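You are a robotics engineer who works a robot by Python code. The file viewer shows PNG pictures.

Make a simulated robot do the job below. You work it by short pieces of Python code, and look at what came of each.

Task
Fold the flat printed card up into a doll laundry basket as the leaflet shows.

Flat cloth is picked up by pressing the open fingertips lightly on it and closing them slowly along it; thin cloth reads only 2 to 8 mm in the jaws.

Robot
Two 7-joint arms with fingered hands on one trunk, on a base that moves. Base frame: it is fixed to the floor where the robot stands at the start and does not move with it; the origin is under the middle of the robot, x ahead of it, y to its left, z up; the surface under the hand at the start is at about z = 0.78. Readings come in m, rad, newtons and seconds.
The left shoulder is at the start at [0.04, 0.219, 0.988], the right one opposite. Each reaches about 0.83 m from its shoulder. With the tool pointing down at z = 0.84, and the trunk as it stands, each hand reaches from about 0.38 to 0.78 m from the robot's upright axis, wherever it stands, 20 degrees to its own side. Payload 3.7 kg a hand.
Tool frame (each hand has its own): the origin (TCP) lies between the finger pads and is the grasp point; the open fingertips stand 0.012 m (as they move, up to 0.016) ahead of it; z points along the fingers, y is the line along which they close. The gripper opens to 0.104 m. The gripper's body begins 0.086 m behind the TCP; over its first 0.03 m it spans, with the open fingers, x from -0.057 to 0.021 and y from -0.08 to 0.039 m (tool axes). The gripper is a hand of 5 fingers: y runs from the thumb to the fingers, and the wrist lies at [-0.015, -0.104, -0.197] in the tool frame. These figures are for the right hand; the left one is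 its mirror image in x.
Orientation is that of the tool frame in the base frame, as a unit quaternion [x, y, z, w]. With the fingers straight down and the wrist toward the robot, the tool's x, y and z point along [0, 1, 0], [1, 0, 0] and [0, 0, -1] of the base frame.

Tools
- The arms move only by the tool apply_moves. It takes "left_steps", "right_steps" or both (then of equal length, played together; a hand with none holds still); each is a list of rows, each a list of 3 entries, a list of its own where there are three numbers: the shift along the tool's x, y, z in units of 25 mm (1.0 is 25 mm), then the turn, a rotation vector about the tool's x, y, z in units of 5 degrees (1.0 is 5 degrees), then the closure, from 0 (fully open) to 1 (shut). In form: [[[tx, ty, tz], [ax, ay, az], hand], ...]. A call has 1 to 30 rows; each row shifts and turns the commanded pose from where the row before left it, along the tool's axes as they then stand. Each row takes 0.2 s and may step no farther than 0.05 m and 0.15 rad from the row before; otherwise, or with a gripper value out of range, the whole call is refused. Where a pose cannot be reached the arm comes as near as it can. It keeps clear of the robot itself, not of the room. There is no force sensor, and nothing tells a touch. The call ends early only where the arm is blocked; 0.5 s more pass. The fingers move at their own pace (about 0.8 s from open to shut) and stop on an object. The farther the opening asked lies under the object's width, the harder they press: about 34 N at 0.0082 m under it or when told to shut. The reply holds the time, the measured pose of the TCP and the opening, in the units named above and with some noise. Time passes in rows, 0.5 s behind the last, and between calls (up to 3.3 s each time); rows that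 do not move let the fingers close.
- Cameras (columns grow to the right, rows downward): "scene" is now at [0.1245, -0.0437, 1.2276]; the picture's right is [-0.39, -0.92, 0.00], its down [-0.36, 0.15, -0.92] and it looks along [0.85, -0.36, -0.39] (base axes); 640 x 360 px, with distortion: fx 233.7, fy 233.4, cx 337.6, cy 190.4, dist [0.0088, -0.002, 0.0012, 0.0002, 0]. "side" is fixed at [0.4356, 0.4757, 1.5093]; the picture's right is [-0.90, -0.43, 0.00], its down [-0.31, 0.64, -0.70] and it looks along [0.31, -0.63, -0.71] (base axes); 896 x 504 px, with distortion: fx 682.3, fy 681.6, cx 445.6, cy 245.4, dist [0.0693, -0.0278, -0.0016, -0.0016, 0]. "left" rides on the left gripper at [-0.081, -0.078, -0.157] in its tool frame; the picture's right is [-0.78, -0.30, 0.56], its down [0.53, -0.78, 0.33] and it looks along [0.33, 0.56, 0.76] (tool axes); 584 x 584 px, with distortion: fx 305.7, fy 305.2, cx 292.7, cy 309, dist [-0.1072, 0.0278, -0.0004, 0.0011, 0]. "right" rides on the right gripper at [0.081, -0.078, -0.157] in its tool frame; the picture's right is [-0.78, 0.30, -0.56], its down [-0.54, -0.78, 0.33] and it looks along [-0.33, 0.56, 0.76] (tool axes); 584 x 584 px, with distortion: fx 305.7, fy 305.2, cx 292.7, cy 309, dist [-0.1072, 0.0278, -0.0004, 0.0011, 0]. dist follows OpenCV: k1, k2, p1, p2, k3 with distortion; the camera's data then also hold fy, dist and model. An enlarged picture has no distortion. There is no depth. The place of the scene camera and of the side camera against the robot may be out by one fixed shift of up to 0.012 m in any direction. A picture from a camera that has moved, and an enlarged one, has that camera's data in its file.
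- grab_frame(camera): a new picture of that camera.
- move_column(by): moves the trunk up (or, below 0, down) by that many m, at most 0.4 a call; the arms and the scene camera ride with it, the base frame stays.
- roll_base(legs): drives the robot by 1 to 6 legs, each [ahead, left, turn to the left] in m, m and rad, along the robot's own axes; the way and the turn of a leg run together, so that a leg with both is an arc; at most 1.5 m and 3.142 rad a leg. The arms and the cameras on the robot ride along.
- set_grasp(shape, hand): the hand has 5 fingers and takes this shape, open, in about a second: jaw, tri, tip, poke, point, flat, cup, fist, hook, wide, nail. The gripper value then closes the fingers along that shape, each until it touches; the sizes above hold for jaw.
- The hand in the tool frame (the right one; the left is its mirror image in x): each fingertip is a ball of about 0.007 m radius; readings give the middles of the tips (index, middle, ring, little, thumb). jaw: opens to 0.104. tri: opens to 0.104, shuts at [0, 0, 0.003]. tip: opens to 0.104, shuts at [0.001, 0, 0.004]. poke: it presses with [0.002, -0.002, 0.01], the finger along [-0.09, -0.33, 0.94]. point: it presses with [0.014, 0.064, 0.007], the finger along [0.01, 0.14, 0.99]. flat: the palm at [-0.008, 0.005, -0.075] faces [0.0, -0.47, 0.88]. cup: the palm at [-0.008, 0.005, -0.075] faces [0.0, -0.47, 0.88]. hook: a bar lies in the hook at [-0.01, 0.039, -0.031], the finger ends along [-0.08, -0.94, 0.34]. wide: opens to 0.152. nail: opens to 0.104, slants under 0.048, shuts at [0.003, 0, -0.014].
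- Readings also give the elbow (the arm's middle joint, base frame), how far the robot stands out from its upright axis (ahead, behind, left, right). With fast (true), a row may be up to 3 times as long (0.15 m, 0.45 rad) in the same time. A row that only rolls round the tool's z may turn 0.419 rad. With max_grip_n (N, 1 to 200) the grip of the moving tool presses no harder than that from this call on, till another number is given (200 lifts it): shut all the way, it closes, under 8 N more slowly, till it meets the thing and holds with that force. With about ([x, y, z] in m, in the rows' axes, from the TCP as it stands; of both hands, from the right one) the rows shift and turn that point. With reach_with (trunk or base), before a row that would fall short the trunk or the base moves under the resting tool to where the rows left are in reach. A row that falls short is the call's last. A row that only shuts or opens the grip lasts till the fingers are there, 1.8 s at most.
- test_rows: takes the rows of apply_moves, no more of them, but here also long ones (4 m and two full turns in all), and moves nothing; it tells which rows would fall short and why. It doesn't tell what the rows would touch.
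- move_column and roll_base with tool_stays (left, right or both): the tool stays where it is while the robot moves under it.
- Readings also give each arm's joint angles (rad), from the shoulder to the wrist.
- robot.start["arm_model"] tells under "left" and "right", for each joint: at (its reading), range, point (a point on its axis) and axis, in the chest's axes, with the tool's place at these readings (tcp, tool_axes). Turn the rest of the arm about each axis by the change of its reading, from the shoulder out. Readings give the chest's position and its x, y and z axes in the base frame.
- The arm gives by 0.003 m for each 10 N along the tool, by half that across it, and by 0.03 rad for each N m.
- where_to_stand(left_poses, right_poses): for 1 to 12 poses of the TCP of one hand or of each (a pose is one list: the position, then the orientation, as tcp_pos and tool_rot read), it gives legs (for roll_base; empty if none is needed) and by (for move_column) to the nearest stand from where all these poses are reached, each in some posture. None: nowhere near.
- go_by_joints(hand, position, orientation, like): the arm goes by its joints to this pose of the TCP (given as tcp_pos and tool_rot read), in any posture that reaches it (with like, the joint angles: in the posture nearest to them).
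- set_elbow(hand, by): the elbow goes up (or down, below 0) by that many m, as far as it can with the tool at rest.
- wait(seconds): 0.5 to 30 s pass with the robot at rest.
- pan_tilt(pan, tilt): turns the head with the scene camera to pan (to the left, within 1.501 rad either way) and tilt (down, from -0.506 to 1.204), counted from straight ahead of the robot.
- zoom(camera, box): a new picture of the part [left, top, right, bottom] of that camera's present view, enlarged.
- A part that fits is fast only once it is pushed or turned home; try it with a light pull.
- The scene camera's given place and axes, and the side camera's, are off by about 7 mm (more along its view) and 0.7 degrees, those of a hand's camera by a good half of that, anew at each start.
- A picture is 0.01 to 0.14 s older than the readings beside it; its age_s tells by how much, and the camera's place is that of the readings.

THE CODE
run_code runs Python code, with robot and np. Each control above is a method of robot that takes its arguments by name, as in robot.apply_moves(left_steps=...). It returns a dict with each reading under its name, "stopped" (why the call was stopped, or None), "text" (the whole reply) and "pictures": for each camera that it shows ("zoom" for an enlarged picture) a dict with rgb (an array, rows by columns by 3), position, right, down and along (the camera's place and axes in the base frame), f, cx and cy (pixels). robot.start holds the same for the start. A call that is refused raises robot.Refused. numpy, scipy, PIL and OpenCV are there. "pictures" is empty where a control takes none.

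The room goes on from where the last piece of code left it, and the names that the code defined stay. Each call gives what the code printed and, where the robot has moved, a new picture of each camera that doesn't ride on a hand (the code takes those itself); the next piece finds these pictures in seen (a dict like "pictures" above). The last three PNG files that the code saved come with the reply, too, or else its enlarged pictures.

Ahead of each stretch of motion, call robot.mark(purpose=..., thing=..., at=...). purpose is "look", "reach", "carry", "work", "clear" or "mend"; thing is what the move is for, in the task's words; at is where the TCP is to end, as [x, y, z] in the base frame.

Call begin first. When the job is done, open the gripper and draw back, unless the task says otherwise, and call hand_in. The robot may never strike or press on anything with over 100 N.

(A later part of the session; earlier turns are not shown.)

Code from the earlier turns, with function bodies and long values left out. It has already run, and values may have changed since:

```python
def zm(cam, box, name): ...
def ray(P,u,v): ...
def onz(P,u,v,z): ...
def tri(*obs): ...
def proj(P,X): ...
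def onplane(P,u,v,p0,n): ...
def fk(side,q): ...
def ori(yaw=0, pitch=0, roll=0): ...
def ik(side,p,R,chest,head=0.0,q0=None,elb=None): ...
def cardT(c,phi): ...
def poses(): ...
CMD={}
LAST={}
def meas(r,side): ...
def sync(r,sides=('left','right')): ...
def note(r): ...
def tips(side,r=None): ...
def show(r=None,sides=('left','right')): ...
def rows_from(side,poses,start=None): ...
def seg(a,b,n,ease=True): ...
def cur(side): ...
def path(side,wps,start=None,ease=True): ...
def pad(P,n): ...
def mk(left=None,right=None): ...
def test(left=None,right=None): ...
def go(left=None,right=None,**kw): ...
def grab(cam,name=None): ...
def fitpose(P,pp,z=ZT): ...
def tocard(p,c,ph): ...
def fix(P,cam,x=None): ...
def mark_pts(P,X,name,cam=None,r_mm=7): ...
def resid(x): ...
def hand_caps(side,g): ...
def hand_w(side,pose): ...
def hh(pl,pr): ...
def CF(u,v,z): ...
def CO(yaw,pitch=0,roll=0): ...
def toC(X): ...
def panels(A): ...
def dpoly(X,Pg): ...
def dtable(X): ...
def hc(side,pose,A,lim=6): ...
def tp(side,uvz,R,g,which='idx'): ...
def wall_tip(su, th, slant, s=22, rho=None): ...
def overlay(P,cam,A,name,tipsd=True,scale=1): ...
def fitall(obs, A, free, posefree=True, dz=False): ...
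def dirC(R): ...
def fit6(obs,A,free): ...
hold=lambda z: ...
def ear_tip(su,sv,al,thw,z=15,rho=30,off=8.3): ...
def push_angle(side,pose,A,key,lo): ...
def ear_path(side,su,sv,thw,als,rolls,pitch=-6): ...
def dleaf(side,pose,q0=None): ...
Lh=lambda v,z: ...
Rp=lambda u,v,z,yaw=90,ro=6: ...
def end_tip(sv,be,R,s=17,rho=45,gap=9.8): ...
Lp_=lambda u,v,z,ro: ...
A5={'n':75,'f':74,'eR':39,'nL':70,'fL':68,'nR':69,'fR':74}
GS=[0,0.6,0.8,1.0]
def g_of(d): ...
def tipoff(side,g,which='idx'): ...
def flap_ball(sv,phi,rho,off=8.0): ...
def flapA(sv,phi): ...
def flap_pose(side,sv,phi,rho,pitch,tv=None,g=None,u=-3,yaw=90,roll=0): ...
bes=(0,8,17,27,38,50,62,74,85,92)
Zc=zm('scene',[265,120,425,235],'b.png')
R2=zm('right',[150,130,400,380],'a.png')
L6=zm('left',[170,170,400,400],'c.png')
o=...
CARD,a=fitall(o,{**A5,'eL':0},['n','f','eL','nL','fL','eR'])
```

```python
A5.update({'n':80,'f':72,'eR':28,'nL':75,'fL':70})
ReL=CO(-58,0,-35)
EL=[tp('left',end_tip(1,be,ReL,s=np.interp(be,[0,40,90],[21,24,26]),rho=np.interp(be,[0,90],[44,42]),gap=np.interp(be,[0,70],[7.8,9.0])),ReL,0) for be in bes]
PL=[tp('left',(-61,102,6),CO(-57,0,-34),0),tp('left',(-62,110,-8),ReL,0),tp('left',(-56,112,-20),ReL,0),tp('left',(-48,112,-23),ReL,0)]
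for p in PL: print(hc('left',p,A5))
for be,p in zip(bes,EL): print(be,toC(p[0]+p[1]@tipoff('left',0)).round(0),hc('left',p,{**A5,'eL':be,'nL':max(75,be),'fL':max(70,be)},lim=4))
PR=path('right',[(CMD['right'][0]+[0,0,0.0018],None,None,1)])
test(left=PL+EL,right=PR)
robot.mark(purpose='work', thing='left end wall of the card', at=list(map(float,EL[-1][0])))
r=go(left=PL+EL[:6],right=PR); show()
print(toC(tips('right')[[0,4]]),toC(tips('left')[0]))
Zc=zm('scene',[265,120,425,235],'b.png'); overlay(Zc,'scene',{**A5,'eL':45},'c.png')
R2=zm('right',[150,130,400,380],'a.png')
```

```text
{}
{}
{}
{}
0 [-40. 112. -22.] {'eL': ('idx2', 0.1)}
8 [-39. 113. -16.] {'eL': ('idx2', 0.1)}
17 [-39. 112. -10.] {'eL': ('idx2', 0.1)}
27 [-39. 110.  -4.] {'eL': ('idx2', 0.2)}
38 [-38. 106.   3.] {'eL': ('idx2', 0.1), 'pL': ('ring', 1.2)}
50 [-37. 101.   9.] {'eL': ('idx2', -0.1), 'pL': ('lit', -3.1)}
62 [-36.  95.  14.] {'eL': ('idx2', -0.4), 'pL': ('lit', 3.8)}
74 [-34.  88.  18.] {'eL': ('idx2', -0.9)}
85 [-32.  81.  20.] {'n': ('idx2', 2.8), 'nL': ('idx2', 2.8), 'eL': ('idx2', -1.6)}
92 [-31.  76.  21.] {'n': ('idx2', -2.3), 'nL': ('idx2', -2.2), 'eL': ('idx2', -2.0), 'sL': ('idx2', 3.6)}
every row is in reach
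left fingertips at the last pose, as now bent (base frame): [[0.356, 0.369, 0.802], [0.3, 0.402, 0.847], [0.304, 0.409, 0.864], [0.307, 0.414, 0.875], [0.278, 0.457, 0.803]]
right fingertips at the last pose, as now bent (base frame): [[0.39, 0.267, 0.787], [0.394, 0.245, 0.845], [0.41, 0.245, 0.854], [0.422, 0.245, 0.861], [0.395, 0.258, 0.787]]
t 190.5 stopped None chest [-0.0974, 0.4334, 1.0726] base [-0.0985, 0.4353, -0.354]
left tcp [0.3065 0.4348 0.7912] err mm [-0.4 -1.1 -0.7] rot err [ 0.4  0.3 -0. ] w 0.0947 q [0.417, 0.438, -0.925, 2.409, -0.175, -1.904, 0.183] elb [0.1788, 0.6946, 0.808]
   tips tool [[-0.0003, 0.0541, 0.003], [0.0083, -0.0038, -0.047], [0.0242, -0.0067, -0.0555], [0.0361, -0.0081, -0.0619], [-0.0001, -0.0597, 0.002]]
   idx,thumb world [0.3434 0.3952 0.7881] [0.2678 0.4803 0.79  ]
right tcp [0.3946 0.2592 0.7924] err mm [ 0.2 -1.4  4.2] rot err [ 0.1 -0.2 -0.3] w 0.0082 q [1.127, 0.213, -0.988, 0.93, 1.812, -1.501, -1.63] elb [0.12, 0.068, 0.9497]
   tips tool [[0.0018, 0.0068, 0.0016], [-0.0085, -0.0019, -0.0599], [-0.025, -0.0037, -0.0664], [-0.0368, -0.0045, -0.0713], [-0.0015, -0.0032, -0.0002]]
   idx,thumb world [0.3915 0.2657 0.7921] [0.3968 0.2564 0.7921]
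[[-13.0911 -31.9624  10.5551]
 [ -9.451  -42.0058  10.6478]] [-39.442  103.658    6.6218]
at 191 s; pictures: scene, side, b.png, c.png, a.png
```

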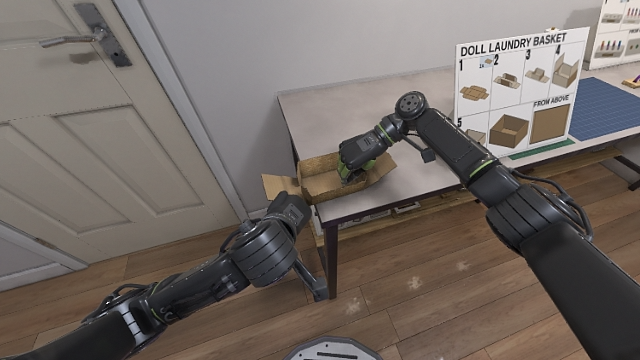

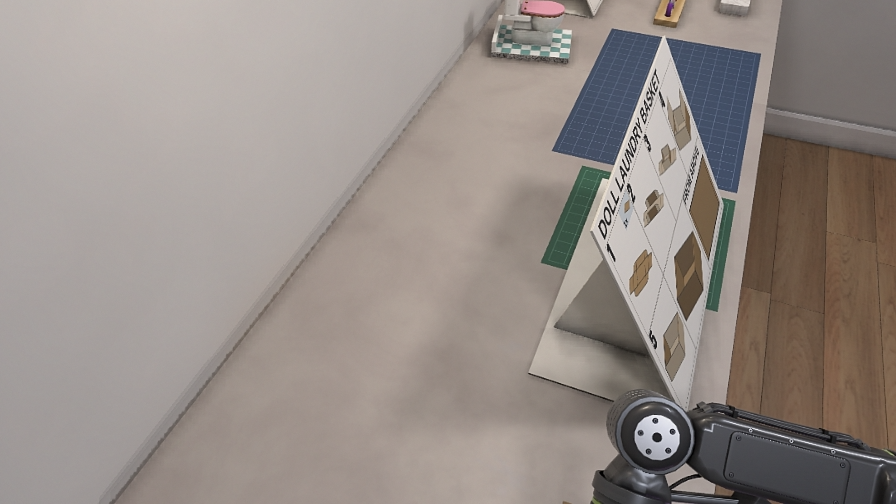

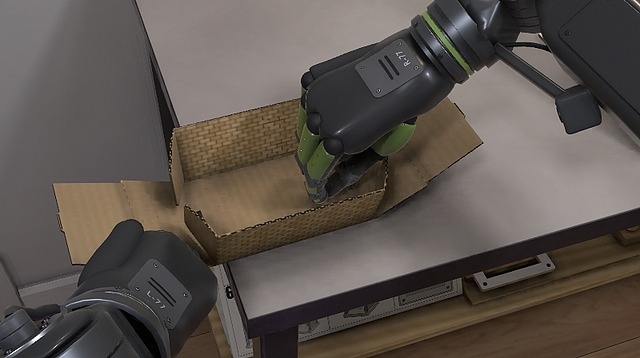

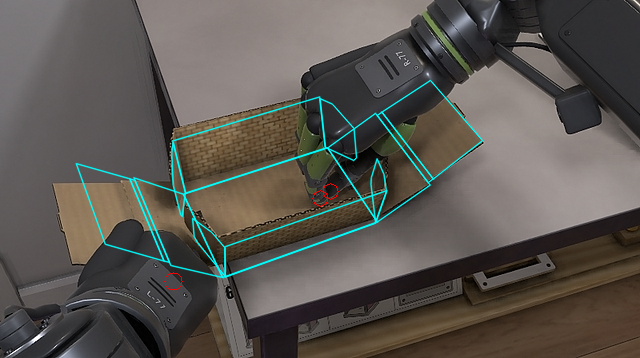

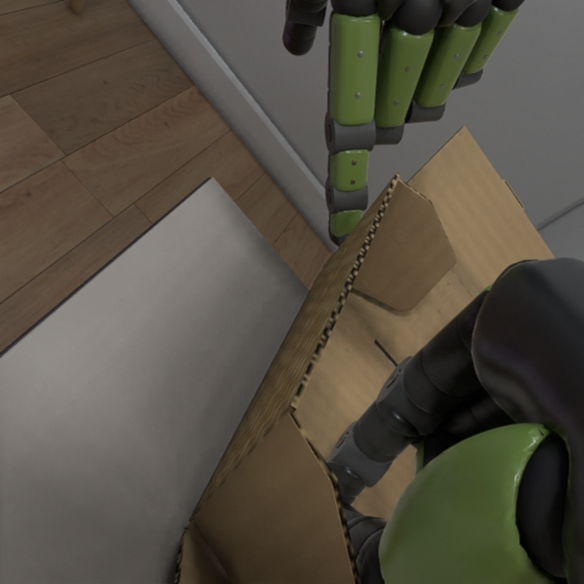

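```python
L6=zm('left',[170,170,400,400],'b.png')
o=[('scene',Zc,'f',2,(173,129)),('scene',Zc,'n',2,(217,237)),('scene',Zc,'n',3,(385,188)),('scene',Zc,'pR',3,(483,143)),('scene',Zc,'pL',3,(72,263)),('scene',Zc,'pL',2,(53,183)),('scene',Zc,'eL',2,(121,181)),('scene',Zc,'nL',3,(185,205)),('scene',Zc,'fL',2,(177,203)),
('right',R2,'n',3,(292,409)),('right',R2,'n',2,(396,175)),('right',R2,'pL',3,(465,127))]
x=fit6(o,{**A5,'eL':30},['n','f','eL','nL','fL','eR','pL'])
CARD,a=fitall(o,{**A5,'eL':30},['n','f','eL','nL','fL','eR','pL'])
print(toC(tips('right')[[0,4]]),toC(tips('left')[0]),hc('left',(*meas(LAST,'left'),0.04),{**A5,**a},lim=8))
overlay(L6,'left',{**A5,**a},'a.png')
```

```text
pose [402.7903 301.4063   6.8196] dz,rx,ry [4.1251 1.4701 1.555 ] {'n': 74.9, 'f': 72.2, 'eL': 24.2, 'nL': 73.2, 'fL': 71.2, 'eR': 26.8, 'pL': 1.5} res [-0.9  0.4  0.9  0.8 -0.2  2.  -0.7  0.3  0.8 -2.3  0.3 -1.6 -0.1 -0.2  0.8  1.3  0.   0.1  1.6  0.8  3.1 -2.1 -3.6  0.7]
pose [402.8765 302.1304   6.2926] {'n': 79.0, 'f': 66.0, 'eL': 29.1, 'nL': 77.9, 'fL': 73.2, 'eR': 28.9, 'pL': 0.8} res [-2.7  2.2 -1.9  3.4 -3.6  3.5 -2.5  1.2  2.9 -2.   2.6 -2.8  1.2  0.4  2.   4.1 -0.  -0.2  1.2  1.8 -0.   3.7 -5.2  2.8]
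[[-15.2816 -34.9527  10.5551]
 [-11.1016 -44.7837  10.6478]] [-48.9568  99.037    6.6218] {'eL': ('idx3', -2.0)}
at 193 s; pictures: b.png, a.png
```

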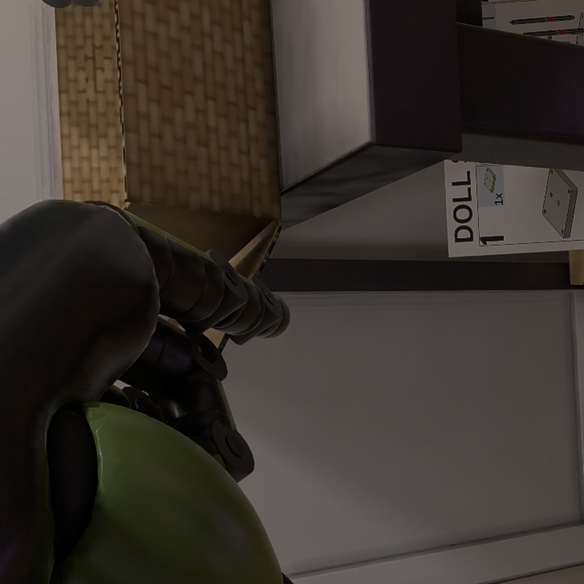

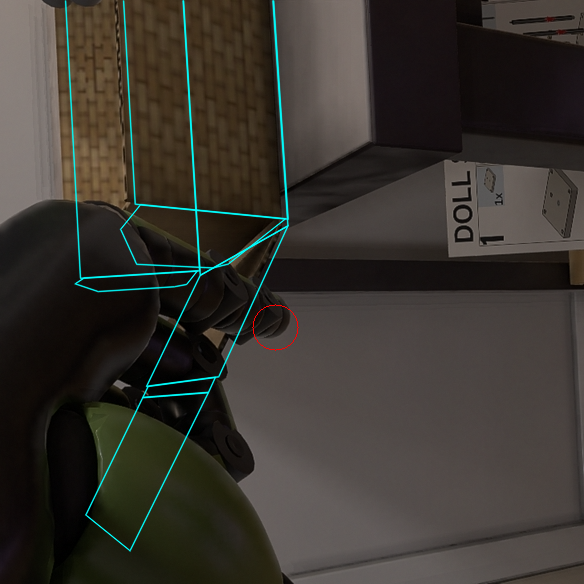

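```python
CARD=[np.array([0.4028,0.3016]),6.5]
ReL=CO(-57,0,-35)
bes2=(36,46,56,66,76,85,92)
EL=[tp('left',end_tip(1,be,ReL,s=np.interp(be,[0,40,90],[21,24,26]),rho=np.interp(be,[0,90],[44,42]),gap=np.interp(be,[0,70],[7.8,9.0])),ReL,0) for be in bes2]
print(toC(CMD['left'][0]+CMD['left'][1]@tipoff('left',0)),[toC(p[0]+p[1]@tipoff('left',0)).round(0) for p in EL])
PL=[tp('left',(-44,98,8),ReL,0),tp('left',(-41,99,7),ReL,0),tp('left',(-38,100,8),ReL,0)]+EL[2:4]
PR=path('right',[(CMD['right'][0]+[0,0,-0.003],None,None,2)])
r=go(left=PL,right=PR); show()
print(toC(tips('right')[[0,4]]),toC(tips('left')[0]))
Zc=zm('scene',[265,120,425,235],'b.png'); overlay(Zc,'scene',{**A5,'eL':60},'c.png')
R2=zm('right',[150,130,400,380],'a.png')
```

```text
[-45.969   97.3669   8.7775] [array([-38., 107.,   1.]), array([-37., 103.,   7.]), array([-37.,  98.,  12.]), array([-36.,  93.,  15.]), array([-34.,  87.,  18.]), array([-32.,  81.,  20.]), array([-31.,  76.,  21.])]
t 196.4 stopped None chest [-0.0977, 0.4335, 1.0727] base [-0.0985, 0.4352, -0.354]
left tcp [0.3166 0.4347 0.7985] err mm [-2.5  0.5  0. ] rot err [ 0.3 -0.   0.1] w 0.0986 q [0.438, 0.454, -0.894, 2.403, -0.12, -1.876, 0.152] elb [0.1858, 0.6944, 0.8113]
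   tips tool [[0.0004, 0.0589, 0.0018], [0.0083, -0.0038, -0.047], [0.0242, -0.0067, -0.0555], [0.0361, -0.0081, -0.0619], [-0.0001, -0.0597, 0.002]]
   idx,thumb world [0.3552 0.3902 0.797 ] [0.2794 0.4814 0.797 ]
right tcp [0.3958 0.2592 0.7916] err mm [ 1.4 -1.4  6.4] rot err [ 0.1 -0.4 -0.1] w 0.0083 q [1.124, 0.215, -0.986, 0.932, 1.812, -1.497, -1.634] elb [0.1165, 0.0663, 0.9462]
   tips tool [[0.001, 0.0071, 0.0011], [-0.0085, -0.0019, -0.0599], [-0.025, -0.0037, -0.0664], [-0.0368, -0.0045, -0.0713], [-0.0014, -0.0026, 0.0003]]
   idx,thumb world [0.3933 0.266  0.7919] [0.3978 0.2571 0.791 ]
[[-13.4332 -34.2857  10.4327]
 [-10.0167 -43.663    9.4923]] [-37.306   93.3874  15.5432]
at 196 s; pictures: scene, side, b.png, c.png, a.png
```

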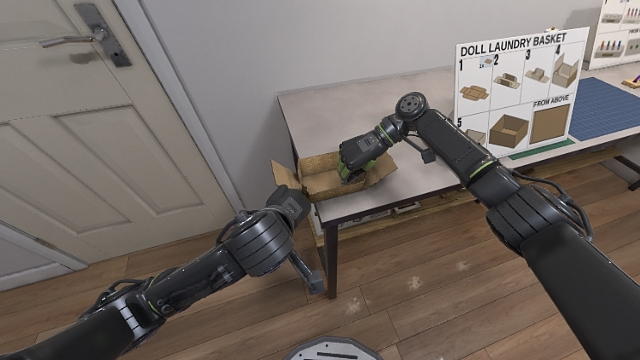

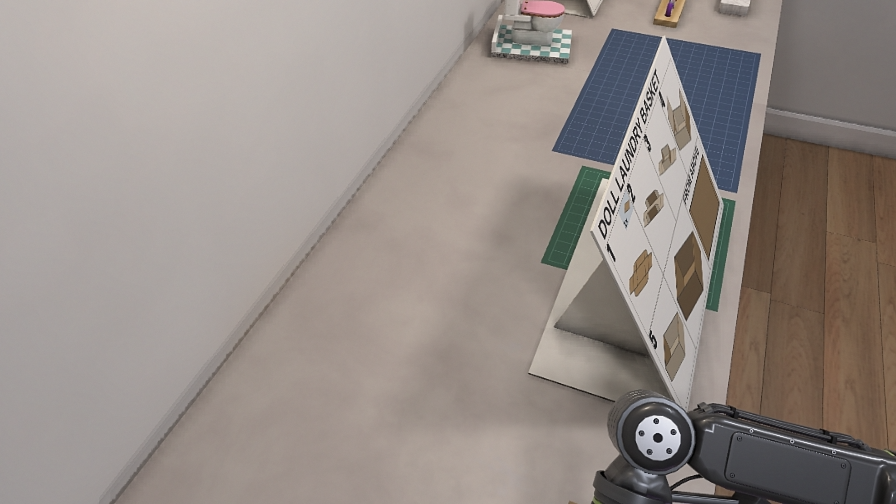

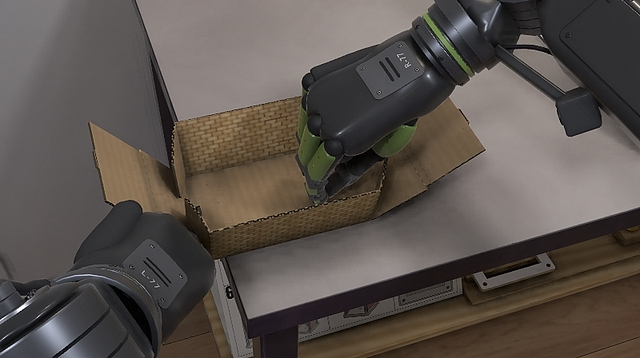

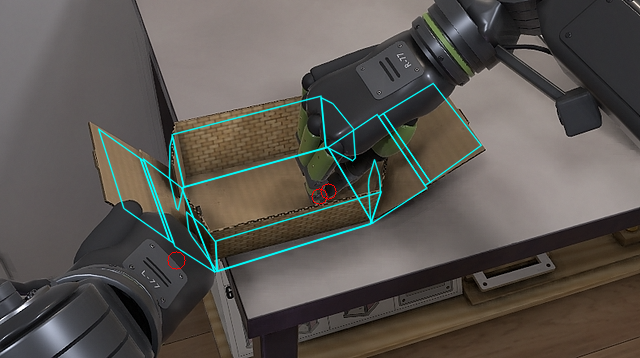

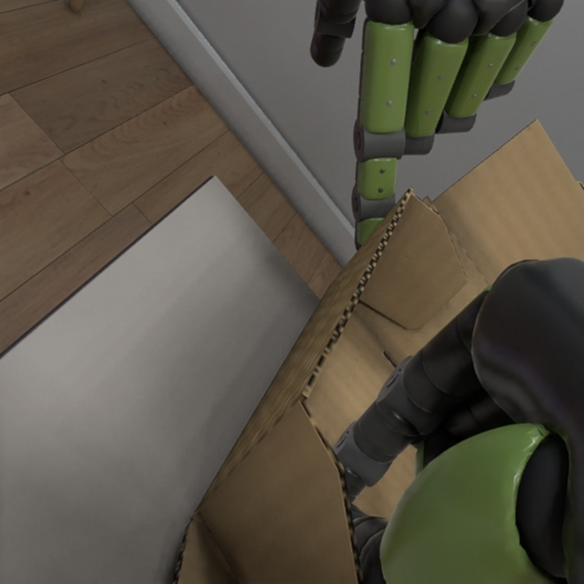

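```python
o=[('scene',Zc,'f',2,(174,123)),('scene',Zc,'n',2,(211,231)),('scene',Zc,'n',3,(381,191)),('scene',Zc,'pR',3,(485,150)),('scene',Zc,'pL',2,(89,122)),('scene',Zc,'eL',2,(139,151)),('scene',Zc,'nL',3,(187,199)),
('right',R2,'n',3,(305,398)),('right',R2,'n',2,(411,189)),('right',R2,'pL',3,(537,119))]
x=fit6(o,{**A5,'eL':55},['n','f','eL','nL','eR'])
CARD,a=fitall(o,{**A5,'eL':55},['n','f','eL','nL','eR'])
print(toC(tips('right')[[0,4]]),toC(tips('left')[0]),hc('left',(*meas(LAST,'left'),0.0),{**A5,**a},lim=8))
overlay(Zc,'scene',{**A5,**a},'c.png')
```

```text
pose [406.8845 300.3902   3.2759] dz,rx,ry [3.3951 0.0862 0.1172] {'n': 77.0, 'f': 70.4, 'eL': 53.7, 'nL': 78.5, 'eR': 25.2} res [ 0.5 -0.2 -0.2  1.6 -0.6  0.2  0.3 -0.1 -0.4  1.   0.6 -0.6  0.1  0.3  0.3  0.7  0.8  0.2  0.9 -0.2]
pose [407.1044 301.1058   3.0946] {'n': 78.6, 'f': 63.8, 'eL': 55.4, 'nL': 80.4, 'eR': 27.1} res [-0.5  0.3 -1.3  2.6 -2.3  1.6 -1.8  0.8  1.9  1.6  1.6  0.8  0.7  1.8 -0.8  2.4 -0.8  3.4 -0.7  2.1]
[[-15.6443 -34.2972  10.4327]
 [-11.6769 -43.455    9.4923]] [-47.0589  91.7324  15.5432] {'eL': ('idx3', 1.0)}
at 196 s; pictures: c.png
```

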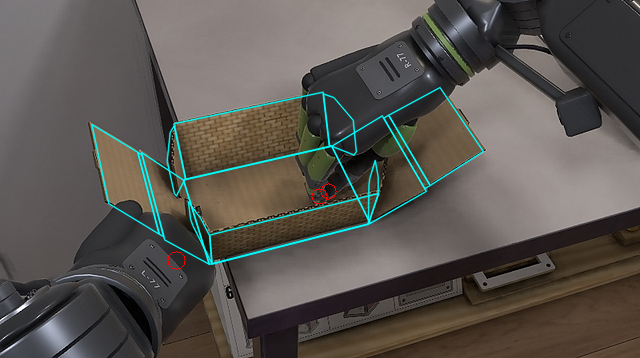

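```python
CARD=[np.array([0.407,0.3007]),3.1]
A6={'n':78,'f':69,'eR':26,'nL':80,'fL':72,'nR':69,'fR':74}
wp=[((-38,92,21),(-59,3,-31),57),((-27,92,28),(-64,6,-26),61),((-17,89,34),(-70,9,-21),68),((-11,85,39),(-76,11,-16),76),((-8,80.5,43),(-82,12,-11),84),((-7,76.5,45),(-87,12,-6),90),((-6,74.5,46),(-90,12,-2),92)]
PL=[tp('left',p,CO(*e),0) for p,e,b in wp]
for (p,e,b),ps in zip(wp,PL): print(b,hc('left',ps,{**A6,'eL':b,'nL':max(80,b),'fL':max(72,b)},lim=8))
test(left=PL)
r=go(left=PL); show()
print(toC(tips('right')[[0,4]]),toC(tips('left')[0]))
Zc=zm('scene',[265,120,425,235],'b.png'); overlay(Zc,'scene',{**A6,**flapA(1,0)},'c.png')
L6=zm('left',[200,150,440,390],'a.png')
```

```text
57 {'eL': ('idx2', -6.6), 'sL': ('idx2', 1.7), 'pL': ('lit', -3.4)}
61 {'eL': ('idx2', -8.0), 'sL': ('idx2', -9.0), 'pL': ('idx2', -8.8)}
68 {'eL': ('idx2', -3.7), 'sL': ('idx2', -4.2), 'pL': ('idx1', -5.4)}
76 {'nL': ('idx3', 5.0), 'eL': ('idx3', -0.4), 'sL': ('idx3', -0.2), 'pL': ('idx2', -0.1)}
84 {'nL': ('idx3', 4.9), 'eL': ('idx3', 0.6), 'sL': ('idx3', 2.1), 'pL': ('idx3', 3.3)}
90 {'nL': ('idx3', 6.1), 'eL': ('idx3', 1.2), 'sL': ('idx3', 2.9), 'pL': ('idx3', 4.6)}
92 {'nL': ('idx3', 6.6), 'eL': ('idx3', 0.9), 'sL': ('idx3', 2.5), 'pL': ('idx3', 4.4)}
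every row is in reach
left fingertips at the last pose, as now bent (base frame): [[0.397, 0.374, 0.827], [0.401, 0.446, 0.862], [0.416, 0.451, 0.871], [0.427, 0.454, 0.877], [0.392, 0.49, 0.802]]
Traceback (most recent call last):
  File "code105", line 8, in <module>
    r=go(left=PL); show()
  File "code20", line 46, in go
    r=note(robot.apply_moves(**mk(left,right),**kw))
           ~~~~~~~~~~~~~~~~~^^^^^^^^^^^^^^^^^^^^^^^
Refused: row 3 steps farther than a row can; nothing moved
at 196 s; pictures: scene, side
```

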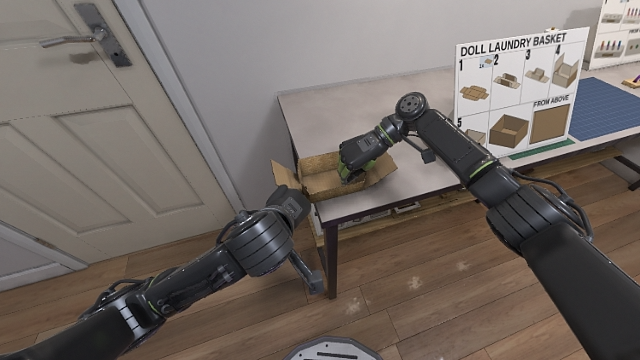

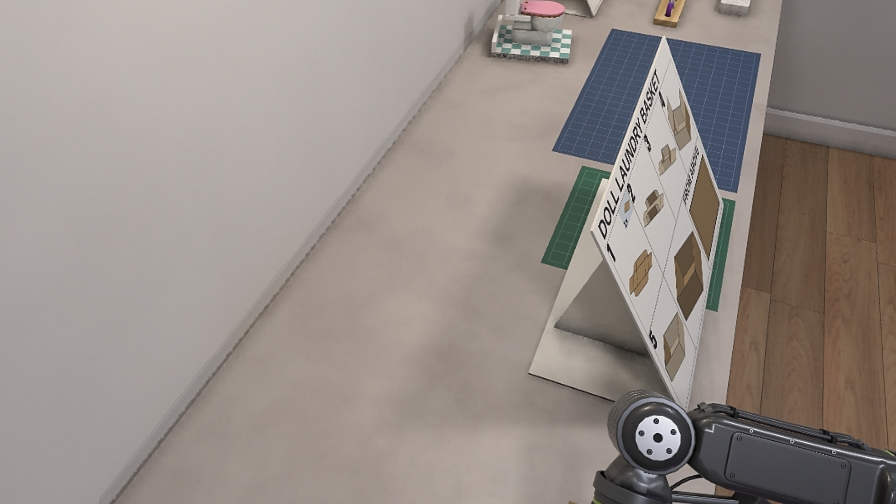

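```python
import inspect
print(CARD,A6)
show()
a=zm('scene',[265,120,425,235],'s.png'); b=zm('left',[200,150,440,390],'l.png'); c=zm('right',[150,130,400,380],'r.png')
```

```text
[array([0.407 , 0.3007]), 3.1] {'n': 78, 'f': 69, 'eR': 26, 'nL': 80, 'fL': 72, 'nR': 69, 'fR': 74}
t 196.4 stopped None chest [-0.0977, 0.4335, 1.0727] base [-0.0985, 0.4352, -0.354]
left tcp [0.3166 0.4347 0.7985] err mm [-2.5  0.5  0. ] rot err [ 0.3 -0.   0.1] w 0.0986 q [0.438, 0.454, -0.894, 2.403, -0.12, -1.876, 0.152] elb [0.1858, 0.6944, 0.8113]
   tips tool [[0.0004, 0.0589, 0.0018], [0.0083, -0.0038, -0.047], [0.0242, -0.0067, -0.0555], [0.0361, -0.0081, -0.0619], [-0.0001, -0.0597, 0.002]]
   idx,thumb world [0.3552 0.3902 0.797 ] [0.2794 0.4814 0.797 ]
right tcp [0.3958 0.2592 0.7916] err mm [ 1.4 -1.4  6.4] rot err [ 0.1 -0.4 -0.1] w 0.0083 q [1.124, 0.215, -0.986, 0.932, 1.812, -1.497, -1.634] elb [0.1165, 0.0663, 0.9462]
   tips tool [[0.001, 0.0071, 0.0011], [-0.0085, -0.0019, -0.0599], [-0.025, -0.0037, -0.0664], [-0.0368, -0.0045, -0.0713], [-0.0014, -0.0026, 0.0003]]
   idx,thumb world [0.3933 0.266  0.7919] [0.3978 0.2571 0.791 ]
at 196 s; pictures: s.png, l.png, r.png
```

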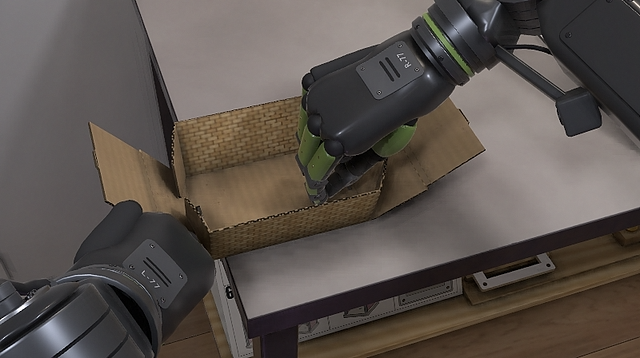

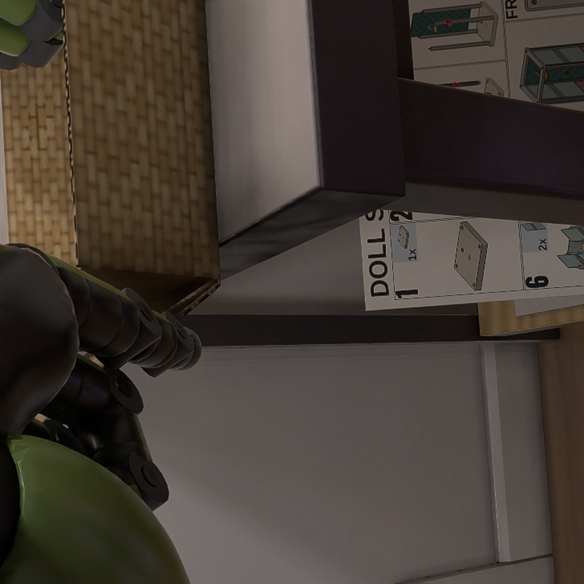

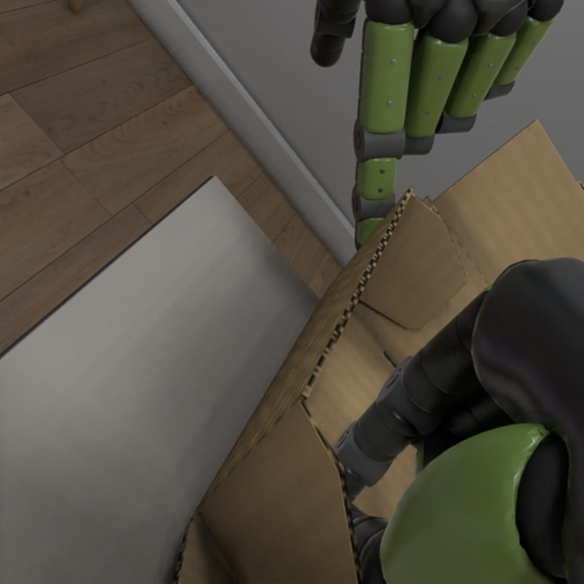

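```python
print(GS)
p,R,g=cur('left'); print(toC(p+R@tipoff('left',g)), toC(tips('left')[0]))
from scipy.spatial.transform import Rotation as Rot
print(np.degrees(Rot.from_matrix(R.T@CO(-54,0,-35)).as_rotvec()))
n,X,Rr=hand_w('left',(p,R,g))
for a_,x_,r_ in zip(n,toC(X),Rr):
    print(a_,np.round(x_,0),round(r_*1000,1))
```

```text
[0, 0.6, 0.8, 1.0]
[-45.2117  92.0486  15.3588] [-46.924   92.1364  15.5432]
[-0.2294  0.      0.3277]
idx1 [-102.   83.   77.] 10.5
idx1 [-99.  83.  74.] 10.4
idx1 [-96.  84.  71.] 10.3
idx1 [-93.  84.  68.] 10.2
idx1 [-90.  84.  65.] 10.1
idx1 [-87.  85.  62.] 10.0
idx1 [-84.  85.  58.] 9.9
idx1 [-81.  86.  55.] 9.8
idx1 [-78.  86.  52.] 9.7
idx1 [-75.  87.  49.] 9.6
idx1 [-72.  87.  46.] 9.5
idx2 [-72.  87.  46.] 9.5
idx2 [-70.  87.  43.] 9.3
idx2 [-67.  88.  39.] 9.2
idx2 [-64.  88.  36.] 9.0
idx2 [-62.  88.  33.] 8.8
idx2 [-59.  89.  30.] 8.7
idx2 [-56.  89.  27.] 8.5
idx3 [-56.  89.  27.] 8.5
idx3 [-54.  90.  24.] 8.1
idx3 [-51.  90.  21.] 7.8
idx3 [-48.  91.  18.] 7.4
idx3 [-45.  92.  15.] 7.0
th1 [-147.  123.   92.] 17.0
th1 [-145.  125.   89.] 16.6
th1 [-144.  128.   86.] 16.2
th1 [-142.  130.   83.] 15.8
th1 [-141.  132.   80.] 15.3
th1 [-140.  135.   77.] 14.9
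th1 [-138.  137.   74.] 14.5
th1 [-137.  140.   72.] 14.1
th1 [-135.  142.   69.] 13.7
th1 [-134.  144.   66.] 13.2
th1 [-133.  147.   63.] 12.8
th1 [-131.  149.   60.] 12.4
th1 [-130.  151.   57.] 12.0
th2 [-130.  151.   57.] 10.0
th2 [-129.  154.   54.] 9.9
th2 [-127.  157.   51.] 9.9
th2 [-126.  159.   48.] 9.8
th2 [-125.  162.   45.] 9.8
th2 [-123.  165.   42.] 9.7
th2 [-122.  167.   39.] 9.6
th2 [-121.  170.   36.] 9.6
th2 [-120.  173.   33.] 9.5
th3 [-120.  173.   33.] 9.5
th3 [-119.  176.   29.] 9.1
th3 [-118.  178.   26.] 8.7
th3 [-117.  181.   22.] 8.3
th3 [-116.  184.   19.] 7.9
th3 [-115.  187.   15.] 7.5
mid [-90.  90.  87.] 10.0
mid [-88.  92.  84.] 10.0
mid [-86.  93.  80.] 9.9
mid [-84.  95.  77.] 9.9
mid [-82.  96.  73.] 9.8
mid [-80.  98.  70.] 9.8
mid [-78.  99.  66.] 9.7
mid [-76. 100.  63.] 9.7
mid [-74. 102.  59.] 9.6
mid [-72. 103.  56.] 9.6
mid [-70. 105.  52.] 9.5
mid [-68. 106.  49.] 9.5
mid [-68. 106.  49.] 9.5
mid [-71. 110.  49.] 9.4
mid [-73. 113.  49.] 9.4
mid [-76. 116.  49.] 9.3
mid [-79. 119.  49.] 9.2
mid [-81. 122.  49.] 9.1
mid [-84. 126.  49.] 9.1
mid [-86. 129.  49.] 9.0
mid [-86. 129.  49.] 9.0
mid [-90. 129.  52.] 8.5
mid [-93. 129.  55.] 8.0
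mid [-96. 129.  57.] 7.5
mid [-99. 129.  60.] 7.0
ring [-83. 101. 100.] 10.0
ring [-81. 102.  96.] 10.0
ring [-78. 104.  93.] 9.9
ring [-76. 105.  89.] 9.8
ring [-74. 107.  86.] 9.8
ring [-72. 108.  82.] 9.8
ring [-70. 109.  78.] 9.7
ring [-68. 111.  75.] 9.6
ring [-66. 112.  71.] 9.6
ring [-64. 114.  68.] 9.6
ring [-62. 115.  64.] 9.5
ring [-62. 115.  64.] 9.5
ring [-65. 119.  64.] 9.4
ring [-68. 122.  64.] 9.4
ring [-70. 125.  64.] 9.3
ring [-73. 128.  64.] 9.2
ring [-76. 131.  64.] 9.1
ring [-78. 135.  64.] 9.1
ring [-81. 138.  64.] 9.0
ring [-81. 138.  64.] 9.0
ring [-84. 138.  67.] 8.5
ring [-87. 138.  70.] 8.0
ring [-90. 138.  73.] 7.5
ring [-94. 138.  76.] 7.0
lit [-76. 110. 112.] 10.0
lit [-74. 112. 109.] 9.9
lit [-72. 113. 105.] 9.9
lit [-70. 115. 101.] 9.8
lit [-68. 116.  98.] 9.8
lit [-66. 118.  94.] 9.7
lit [-64. 119.  91.] 9.7
lit [-62. 121.  87.] 9.6
lit [-60. 122.  84.] 9.6
lit [-58. 124.  80.] 9.5
lit [-58. 124.  80.] 9.5
lit [-61. 127.  80.] 9.4
lit [-63. 130.  80.] 9.4
lit [-66. 133.  80.] 9.3
lit [-68. 137.  80.] 9.2
lit [-71. 140.  80.] 9.1
lit [-74. 143.  80.] 9.1
lit [-76. 146.  80.] 9.0
lit [-76. 146.  80.] 9.0
lit [-80. 146.  83.] 8.5
lit [-83. 146.  86.] 8.0
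lit [-86. 146.  89.] 7.5
lit [-89. 147.  91.] 7.0
palm [-114.   91.   88.] 19.0
palm [-117.   93.   91.] 19.3
palm [-120.   96.   93.] 19.6
palm [-123.   98.   95.] 19.9
palm [-125.  100.   97.] 20.2
palm [-128.  102.   99.] 20.5
palm [-131.  105.  101.] 20.8
palm [-134.  107.  103.] 21.1
palm [-137.  109.  105.] 21.4
palm [-140.  111.  107.] 21.7
palm [-142.  114.  109.] 22.0
palm [-145.  116.  111.] 22.3
palm [-148.  118.  114.] 22.6
palm [-151.  120.  116.] 22.9
palm [-154.  123.  118.] 23.2
palm [-157.  125.  120.] 23.5
palm [-159.  127.  122.] 23.8
palm [-162.  129.  124.] 24.1
palm [-165.  132.  126.] 24.4
palm [-168.  134.  128.] 24.7
palm [-171.  136.  130.] 25.0
palm [-100.  101.  100.] 19.0
palm [-103.  103.  102.] 19.3
palm [-106.  105.  104.] 19.6
palm [-110.  107.  106.] 19.9
palm [-113.  109.  108.] 20.2
palm [-116.  111.  110.] 20.5
palm [-119.  114.  112.] 20.8
palm [-122.  116.  113.] 21.1
palm [-125.  118.  115.] 21.4
palm [-128.  120.  117.] 21.7
palm [-131.  122.  119.] 22.0
palm [-134.  124.  121.] 22.3
palm [-138.  126.  123.] 22.6
palm [-141.  128.  125.] 22.9
palm [-144.  130.  126.] 23.2
palm [-147.  132.  128.] 23.5
palm [-150.  134.  130.] 23.8
palm [-153.  136.  132.] 24.1
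palm [-156.  138.  134.] 24.4
palm [-159.  140.  136.] 24.7
palm [-162.  142.  137.] 25.0
palm [-86. 111. 113.] 19.0
palm [-90. 113. 114.] 19.3
palm [-93. 115. 116.] 19.6
palm [-97. 117. 117.] 19.9
palm [-100.  119.  119.] 20.2
palm [-103.  121.  121.] 20.5
palm [-107.  123.  122.] 20.8
palm [-110.  124.  124.] 21.1
palm [-113.  126.  125.] 21.4
palm [-117.  128.  127.] 21.7
palm [-120.  130.  129.] 22.0
palm [-124.  132.  130.] 22.3
palm [-127.  134.  132.] 22.6
palm [-130.  135.  133.] 22.9
palm [-134.  137.  135.] 23.2
palm [-137.  139.  137.] 23.5
palm [-141.  141.  138.] 23.8
palm [-144.  143.  140.] 24.1
palm [-147.  145.  141.] 24.4
palm [-151.  147.  143.] 24.7
palm [-154.  148.  145.] 25.0
wrist [-178.  148.  146.] 40.0
wrist [-181.  149.  149.] 40.5
wrist [-184.  150.  151.] 41.1
wrist [-187.  151.  154.] 41.6
wrist [-190.  152.  157.] 42.1
wrist [-193.  153.  160.] 42.7
wrist [-196.  154.  162.] 43.2
wrist [-199.  155.  165.] 43.7
wrist [-202.  156.  168.] 44.3
wrist [-205.  157.  171.] 44.8
wrist [-208.  157.  173.] 45.3
wrist [-211.  158.  176.] 45.9
wrist [-214.  159.  179.] 46.4
wrist [-217.  160.  182.] 46.9
wrist [-220.  161.  184.] 47.5
wrist [-223.  162.  187.] 48.0
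cam [-266.  108.  105.] 24.0
cam [-266.  108.  105.] 24.0
cam [-262.  111.  109.] 9.0
cam [-259.  113.  111.] 9.0
cam [-257.  115.  114.] 9.0
cam [-254.  117.  116.] 9.0
cam [-252.  119.  119.] 9.0
cam [-250.  120.  122.] 9.0
cam [-247.  122.  124.] 9.0
cam [-245.  124.  127.] 9.0
cam [-242.  126.  129.] 9.0
cam [-240.  128.  132.] 9.0
cam [-237.  129.  135.] 9.0
cam [-235.  131.  137.] 9.0
cam [-232.  133.  140.] 9.0
cam [-230.  135.  142.] 9.0
cam [-227.  137.  145.] 9.0
cam [-225.  139.  147.] 9.0
cam [-222.  140.  150.] 9.0
cam [-220.  142.  153.] 9.0
cam [-217.  144.  155.] 9.0
cam [-215.  146.  158.] 9.0
cam [-212.  148.  160.] 9.0
at 196 s; pictures: none, as the robot has not moved
```

```python
def wall_angle(side,pose,e='L'):
    n,X,Rr=hand_w(side,pose); Xc=toC(X)
    last=None
    for a in np.arange(110,0,-1.0):
        P=panels({'e'+e:a})
        ds={k:(dpoly(Xc,P[k+e])-Rr*1000-0.75) for k in 'esp'}
        k=min(ds,key=lambda k:ds[k].min())
        if ds[k].min()<0: return a,k,str(n[ds[k].argmin()]),np.round(Xc[ds[k].argmin()]).tolist()
    return None
def spline_path(side,poses,nrows,ease=True):
    # poses: list of (p,R,g) including start; arc-length parametrised smooth path
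    from scipy.interpolate import PchipInterpolator
    from scipy.spatial.transform import Slerp
    d=[0]
    for a,b in zip(poses[:-1],poses[1:]):
        d.append(d[-1]+max(np.linalg.norm(b[0]-a[0])/0.012,np.linalg.norm(Rot.from_matrix(a[1].T@b[1]).as_rotvec())/0.10,abs(b[2]-a[2])/0.15,1e-3))
    d=np.array(d)/d[-1]
    t=np.arange(1,nrows+1)/nrows
    if ease: t=0.5*t+0.5*(3*t**2-2*t**3)
    P=PchipInterpolator(d,np.array([np.r_[p[0],p[2]] for p in poses]))(t)
    S=Slerp(d,Rot.from_matrix([p[1] for p in poses]))(np.clip(t,0,1)).as_matrix()
    return [(P[i,:3],S[i],float(np.clip(P[i,3],0,1))) for i in range(nrows)]
def steps_ok(side,P):
    a=cur(side); m=[0,0]
    for b in P:
        m[0]=max(m[0],np.linalg.norm(b[0]-a[0])); m[1]=max(m[1],np.linalg.norm(Rot.from_matrix(a[1].T@b[1]).as_rotvec())); a=b
    return np.round(m,3)
print(wall_angle('left',cur('left')))
wp=[((-39,93,19),(-61,6,-31)),((-28,93,25),(-68,11,-25)),((-18,90,32),(-74,13,-19)),((-11,85,39),(-80,13,-13)),((-7,79,44),(-86,12,-7)),((-6,74.5,46),(-90,12,-2))]
poses=[cur('left')]+[tp('left',p,CO(*e),0) for p,e in wp]
L=spline_path('left',poses,11)
print(steps_ok('left',L))
for P in L:
    print(np.round(toC(P[0]+P[1]@tipoff('left',0)),1),wall_angle('left',P),hc('left',P,{k:v for k,v in A6.items()}|{'eL':100},3),hh(P,cur('right')))
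test(L)
```

```text
(np.float64(57.0), 'e', 'idx3', [-54.0, 90.0, 24.0])
[0.012 0.113]
[-43.9  92.4  16. ] (np.float64(59.0), 'e', 'idx3', [-52.0, 91.0, 25.0]) {} (95, 'idx2', 'mid')
[-41.8  92.9  17.2] (np.float64(60.0), 'e', 'idx2', [-53.0, 92.0, 29.0]) {} (95, 'idx2', 'mid')
[-38.6  93.   19.2] (np.float64(63.0), 'e', 'idx2', [-50.0, 93.0, 31.0]) {} (95, 'idx3', 'mid')
[-33.4  93.4  21.9] (np.float64(64.0), 'e', 'idx2', [-49.0, 97.0, 41.0]) {} (94, 'idx3', 'mid')
[-27.1  92.8  25.4] (np.float64(65.0), 'p', 'idx2', [-44.0, 100.0, 47.0]) {} (92, 'idx3', 'mid')
[-19.9  90.7  30.2] (np.float64(67.0), 'e', 'idx2', [-29.0, 96.0, 43.0]) {} (89, 'idx3', 'mid')
[-14.   87.7  35.5] (np.float64(71.0), 's', 'idx2', [-21.0, 94.0, 49.0]) {} (85, 'idx3', 'mid')
[-9.8 83.7 40.2] (np.float64(78.0), 'e', 'idx3', [-10.0, 84.0, 40.0]) {} (81, 'idx3', 'mid')
[-7.3 79.9 43.5] (np.float64(84.0), 'e', 'idx3', [-7.0, 80.0, 43.0]) {'nL': ('idx3', 3.0)} (77, 'idx3', 'mid')
[-6.3 76.8 45.2] (np.float64(88.0), 'e', 'idx3', [-6.0, 77.0, 45.0]) {'nL': ('idx3', 2.8)} (74, 'idx3', 'mid')
[-6.  74.5 46. ] (np.float64(90.0), 'e', 'idx3', [-6.0, 74.0, 46.0]) {'nL': ('idx3', 2.8)} (72, 'idx3', 'mid')
every row is in reach
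left fingertips at the last pose, as now bent (base frame): [[0.397, 0.373, 0.827], [0.401, 0.445, 0.862], [0.416, 0.451, 0.871], [0.427, 0.454, 0.877], [0.391, 0.49, 0.802]]
at 196 s; pictures: scene, side
```

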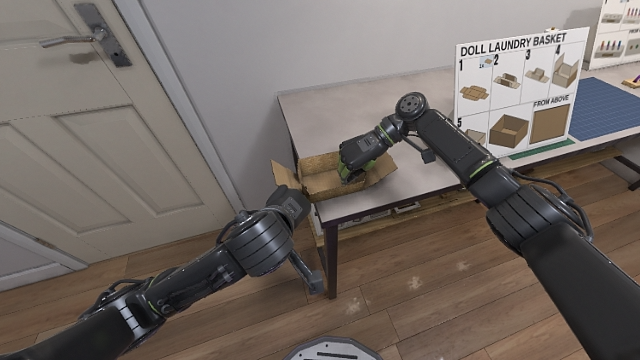

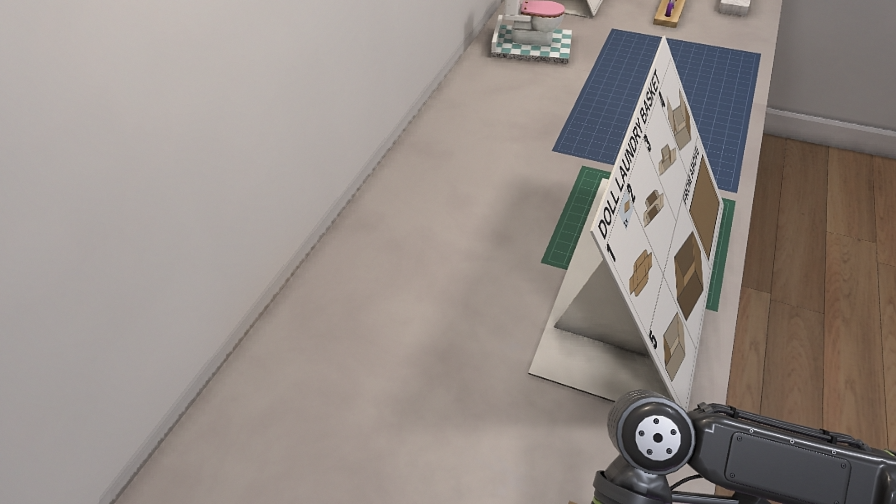

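```python
robot.mark(purpose='work',thing='left end wall of the card',at=L[-1][0].tolist())
go(L); show()
a=zm('scene',[265,120,425,235],'s.png'); b=zm('left',[200,150,440,390],'l.png'); c=zm('right',[150,130,400,380],'r.png')
A7=dict(A6,eL=90,nL=90,fL=90)
overlay(a,'scene',A7,'s.png'); overlay(b,'left',A7,'l.png'); overlay(c,'right',A7,'r.png')
```

```text
t 199.1 stopped None chest [-0.0967, 0.4339, 1.071] base [-0.0985, 0.4353, -0.354]
left tcp [0.3943 0.4331 0.8176] err mm [0.1 1.2 0.2] rot err [ 0.1 -0.1 -0.2] w 0.0984 q [0.644, 0.887, -0.606, 1.883, 1.501, -1.108, -0.574] elb [0.2279, 0.8017, 0.9153]
   tips tool [[0.0004, 0.0589, 0.0018], [0.0083, -0.0038, -0.047], [0.0242, -0.0067, -0.0555], [0.0361, -0.0081, -0.0619], [-0.0001, -0.0597, 0.002]]
   idx,thumb world [0.3972 0.3752 0.828 ] [0.3918 0.4911 0.8034]
right tcp [0.3958 0.2592 0.7916] err mm [ 1.4 -1.4  6.4] rot err [ 0.1 -0.3 -0.1] w 0.0083 q [1.124, 0.216, -0.986, 0.935, 1.812, -1.499, -1.632] elb [0.1165, 0.0663, 0.9462]
   tips tool [[0.001, 0.0071, 0.0011], [-0.0085, -0.0019, -0.0599], [-0.025, -0.0037, -0.0664], [-0.0368, -0.0045, -0.0713], [-0.0014, -0.0026, 0.0003]]
   idx,thumb world [0.3933 0.266  0.7919] [0.3978 0.2571 0.791 ]
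at 199 s; pictures: scene, side, s.png, l.png, r.png
```

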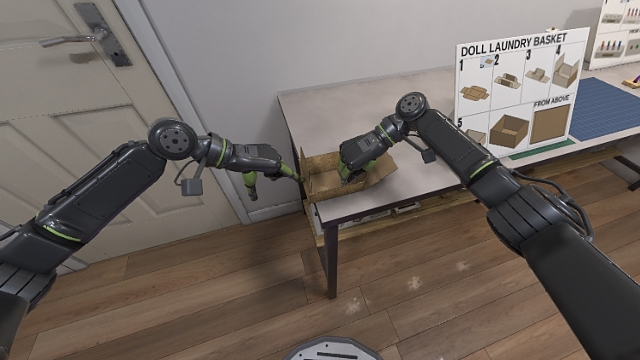

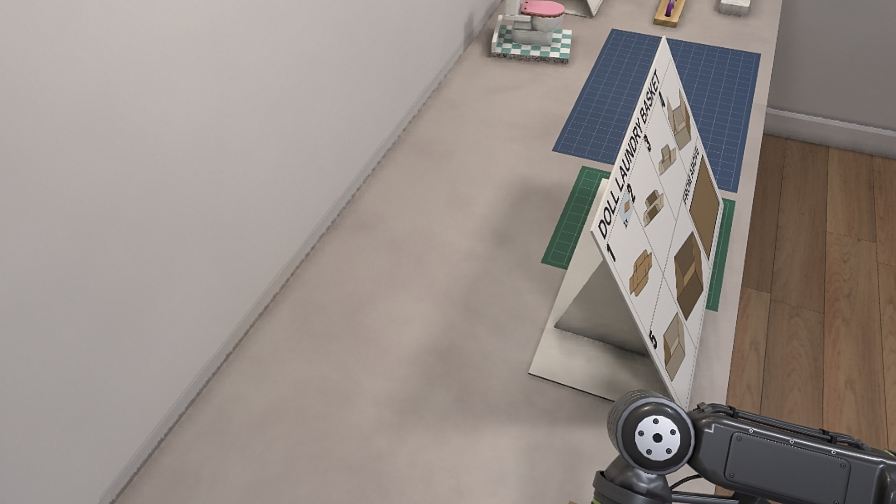

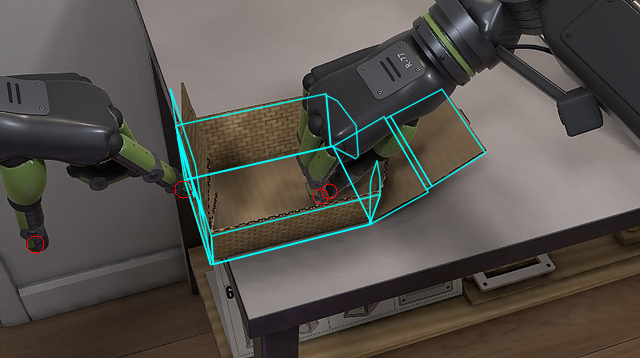

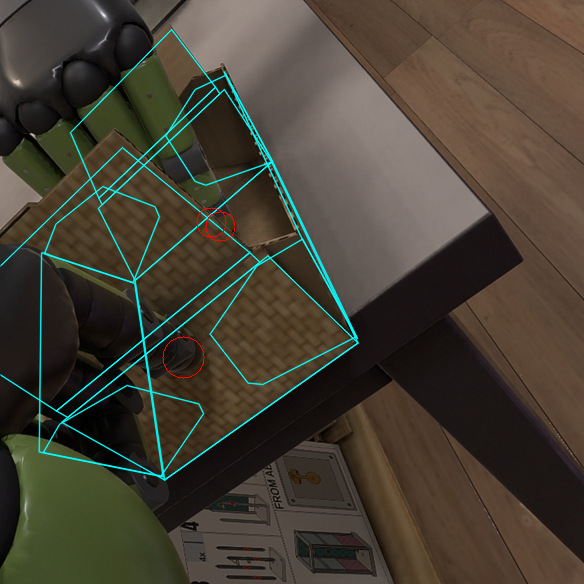

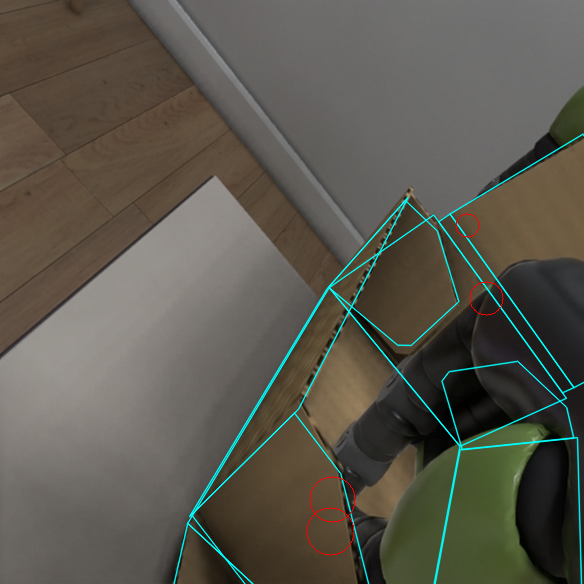

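```python
a=zm('scene',[285,130,355,215],'s.png'); b=zm('left',[220,170,370,320],'l.png'); c=zm('right',[300,170,430,300],'r.png')
```

```text
at 199 s; pictures: s.png, l.png, r.png
```

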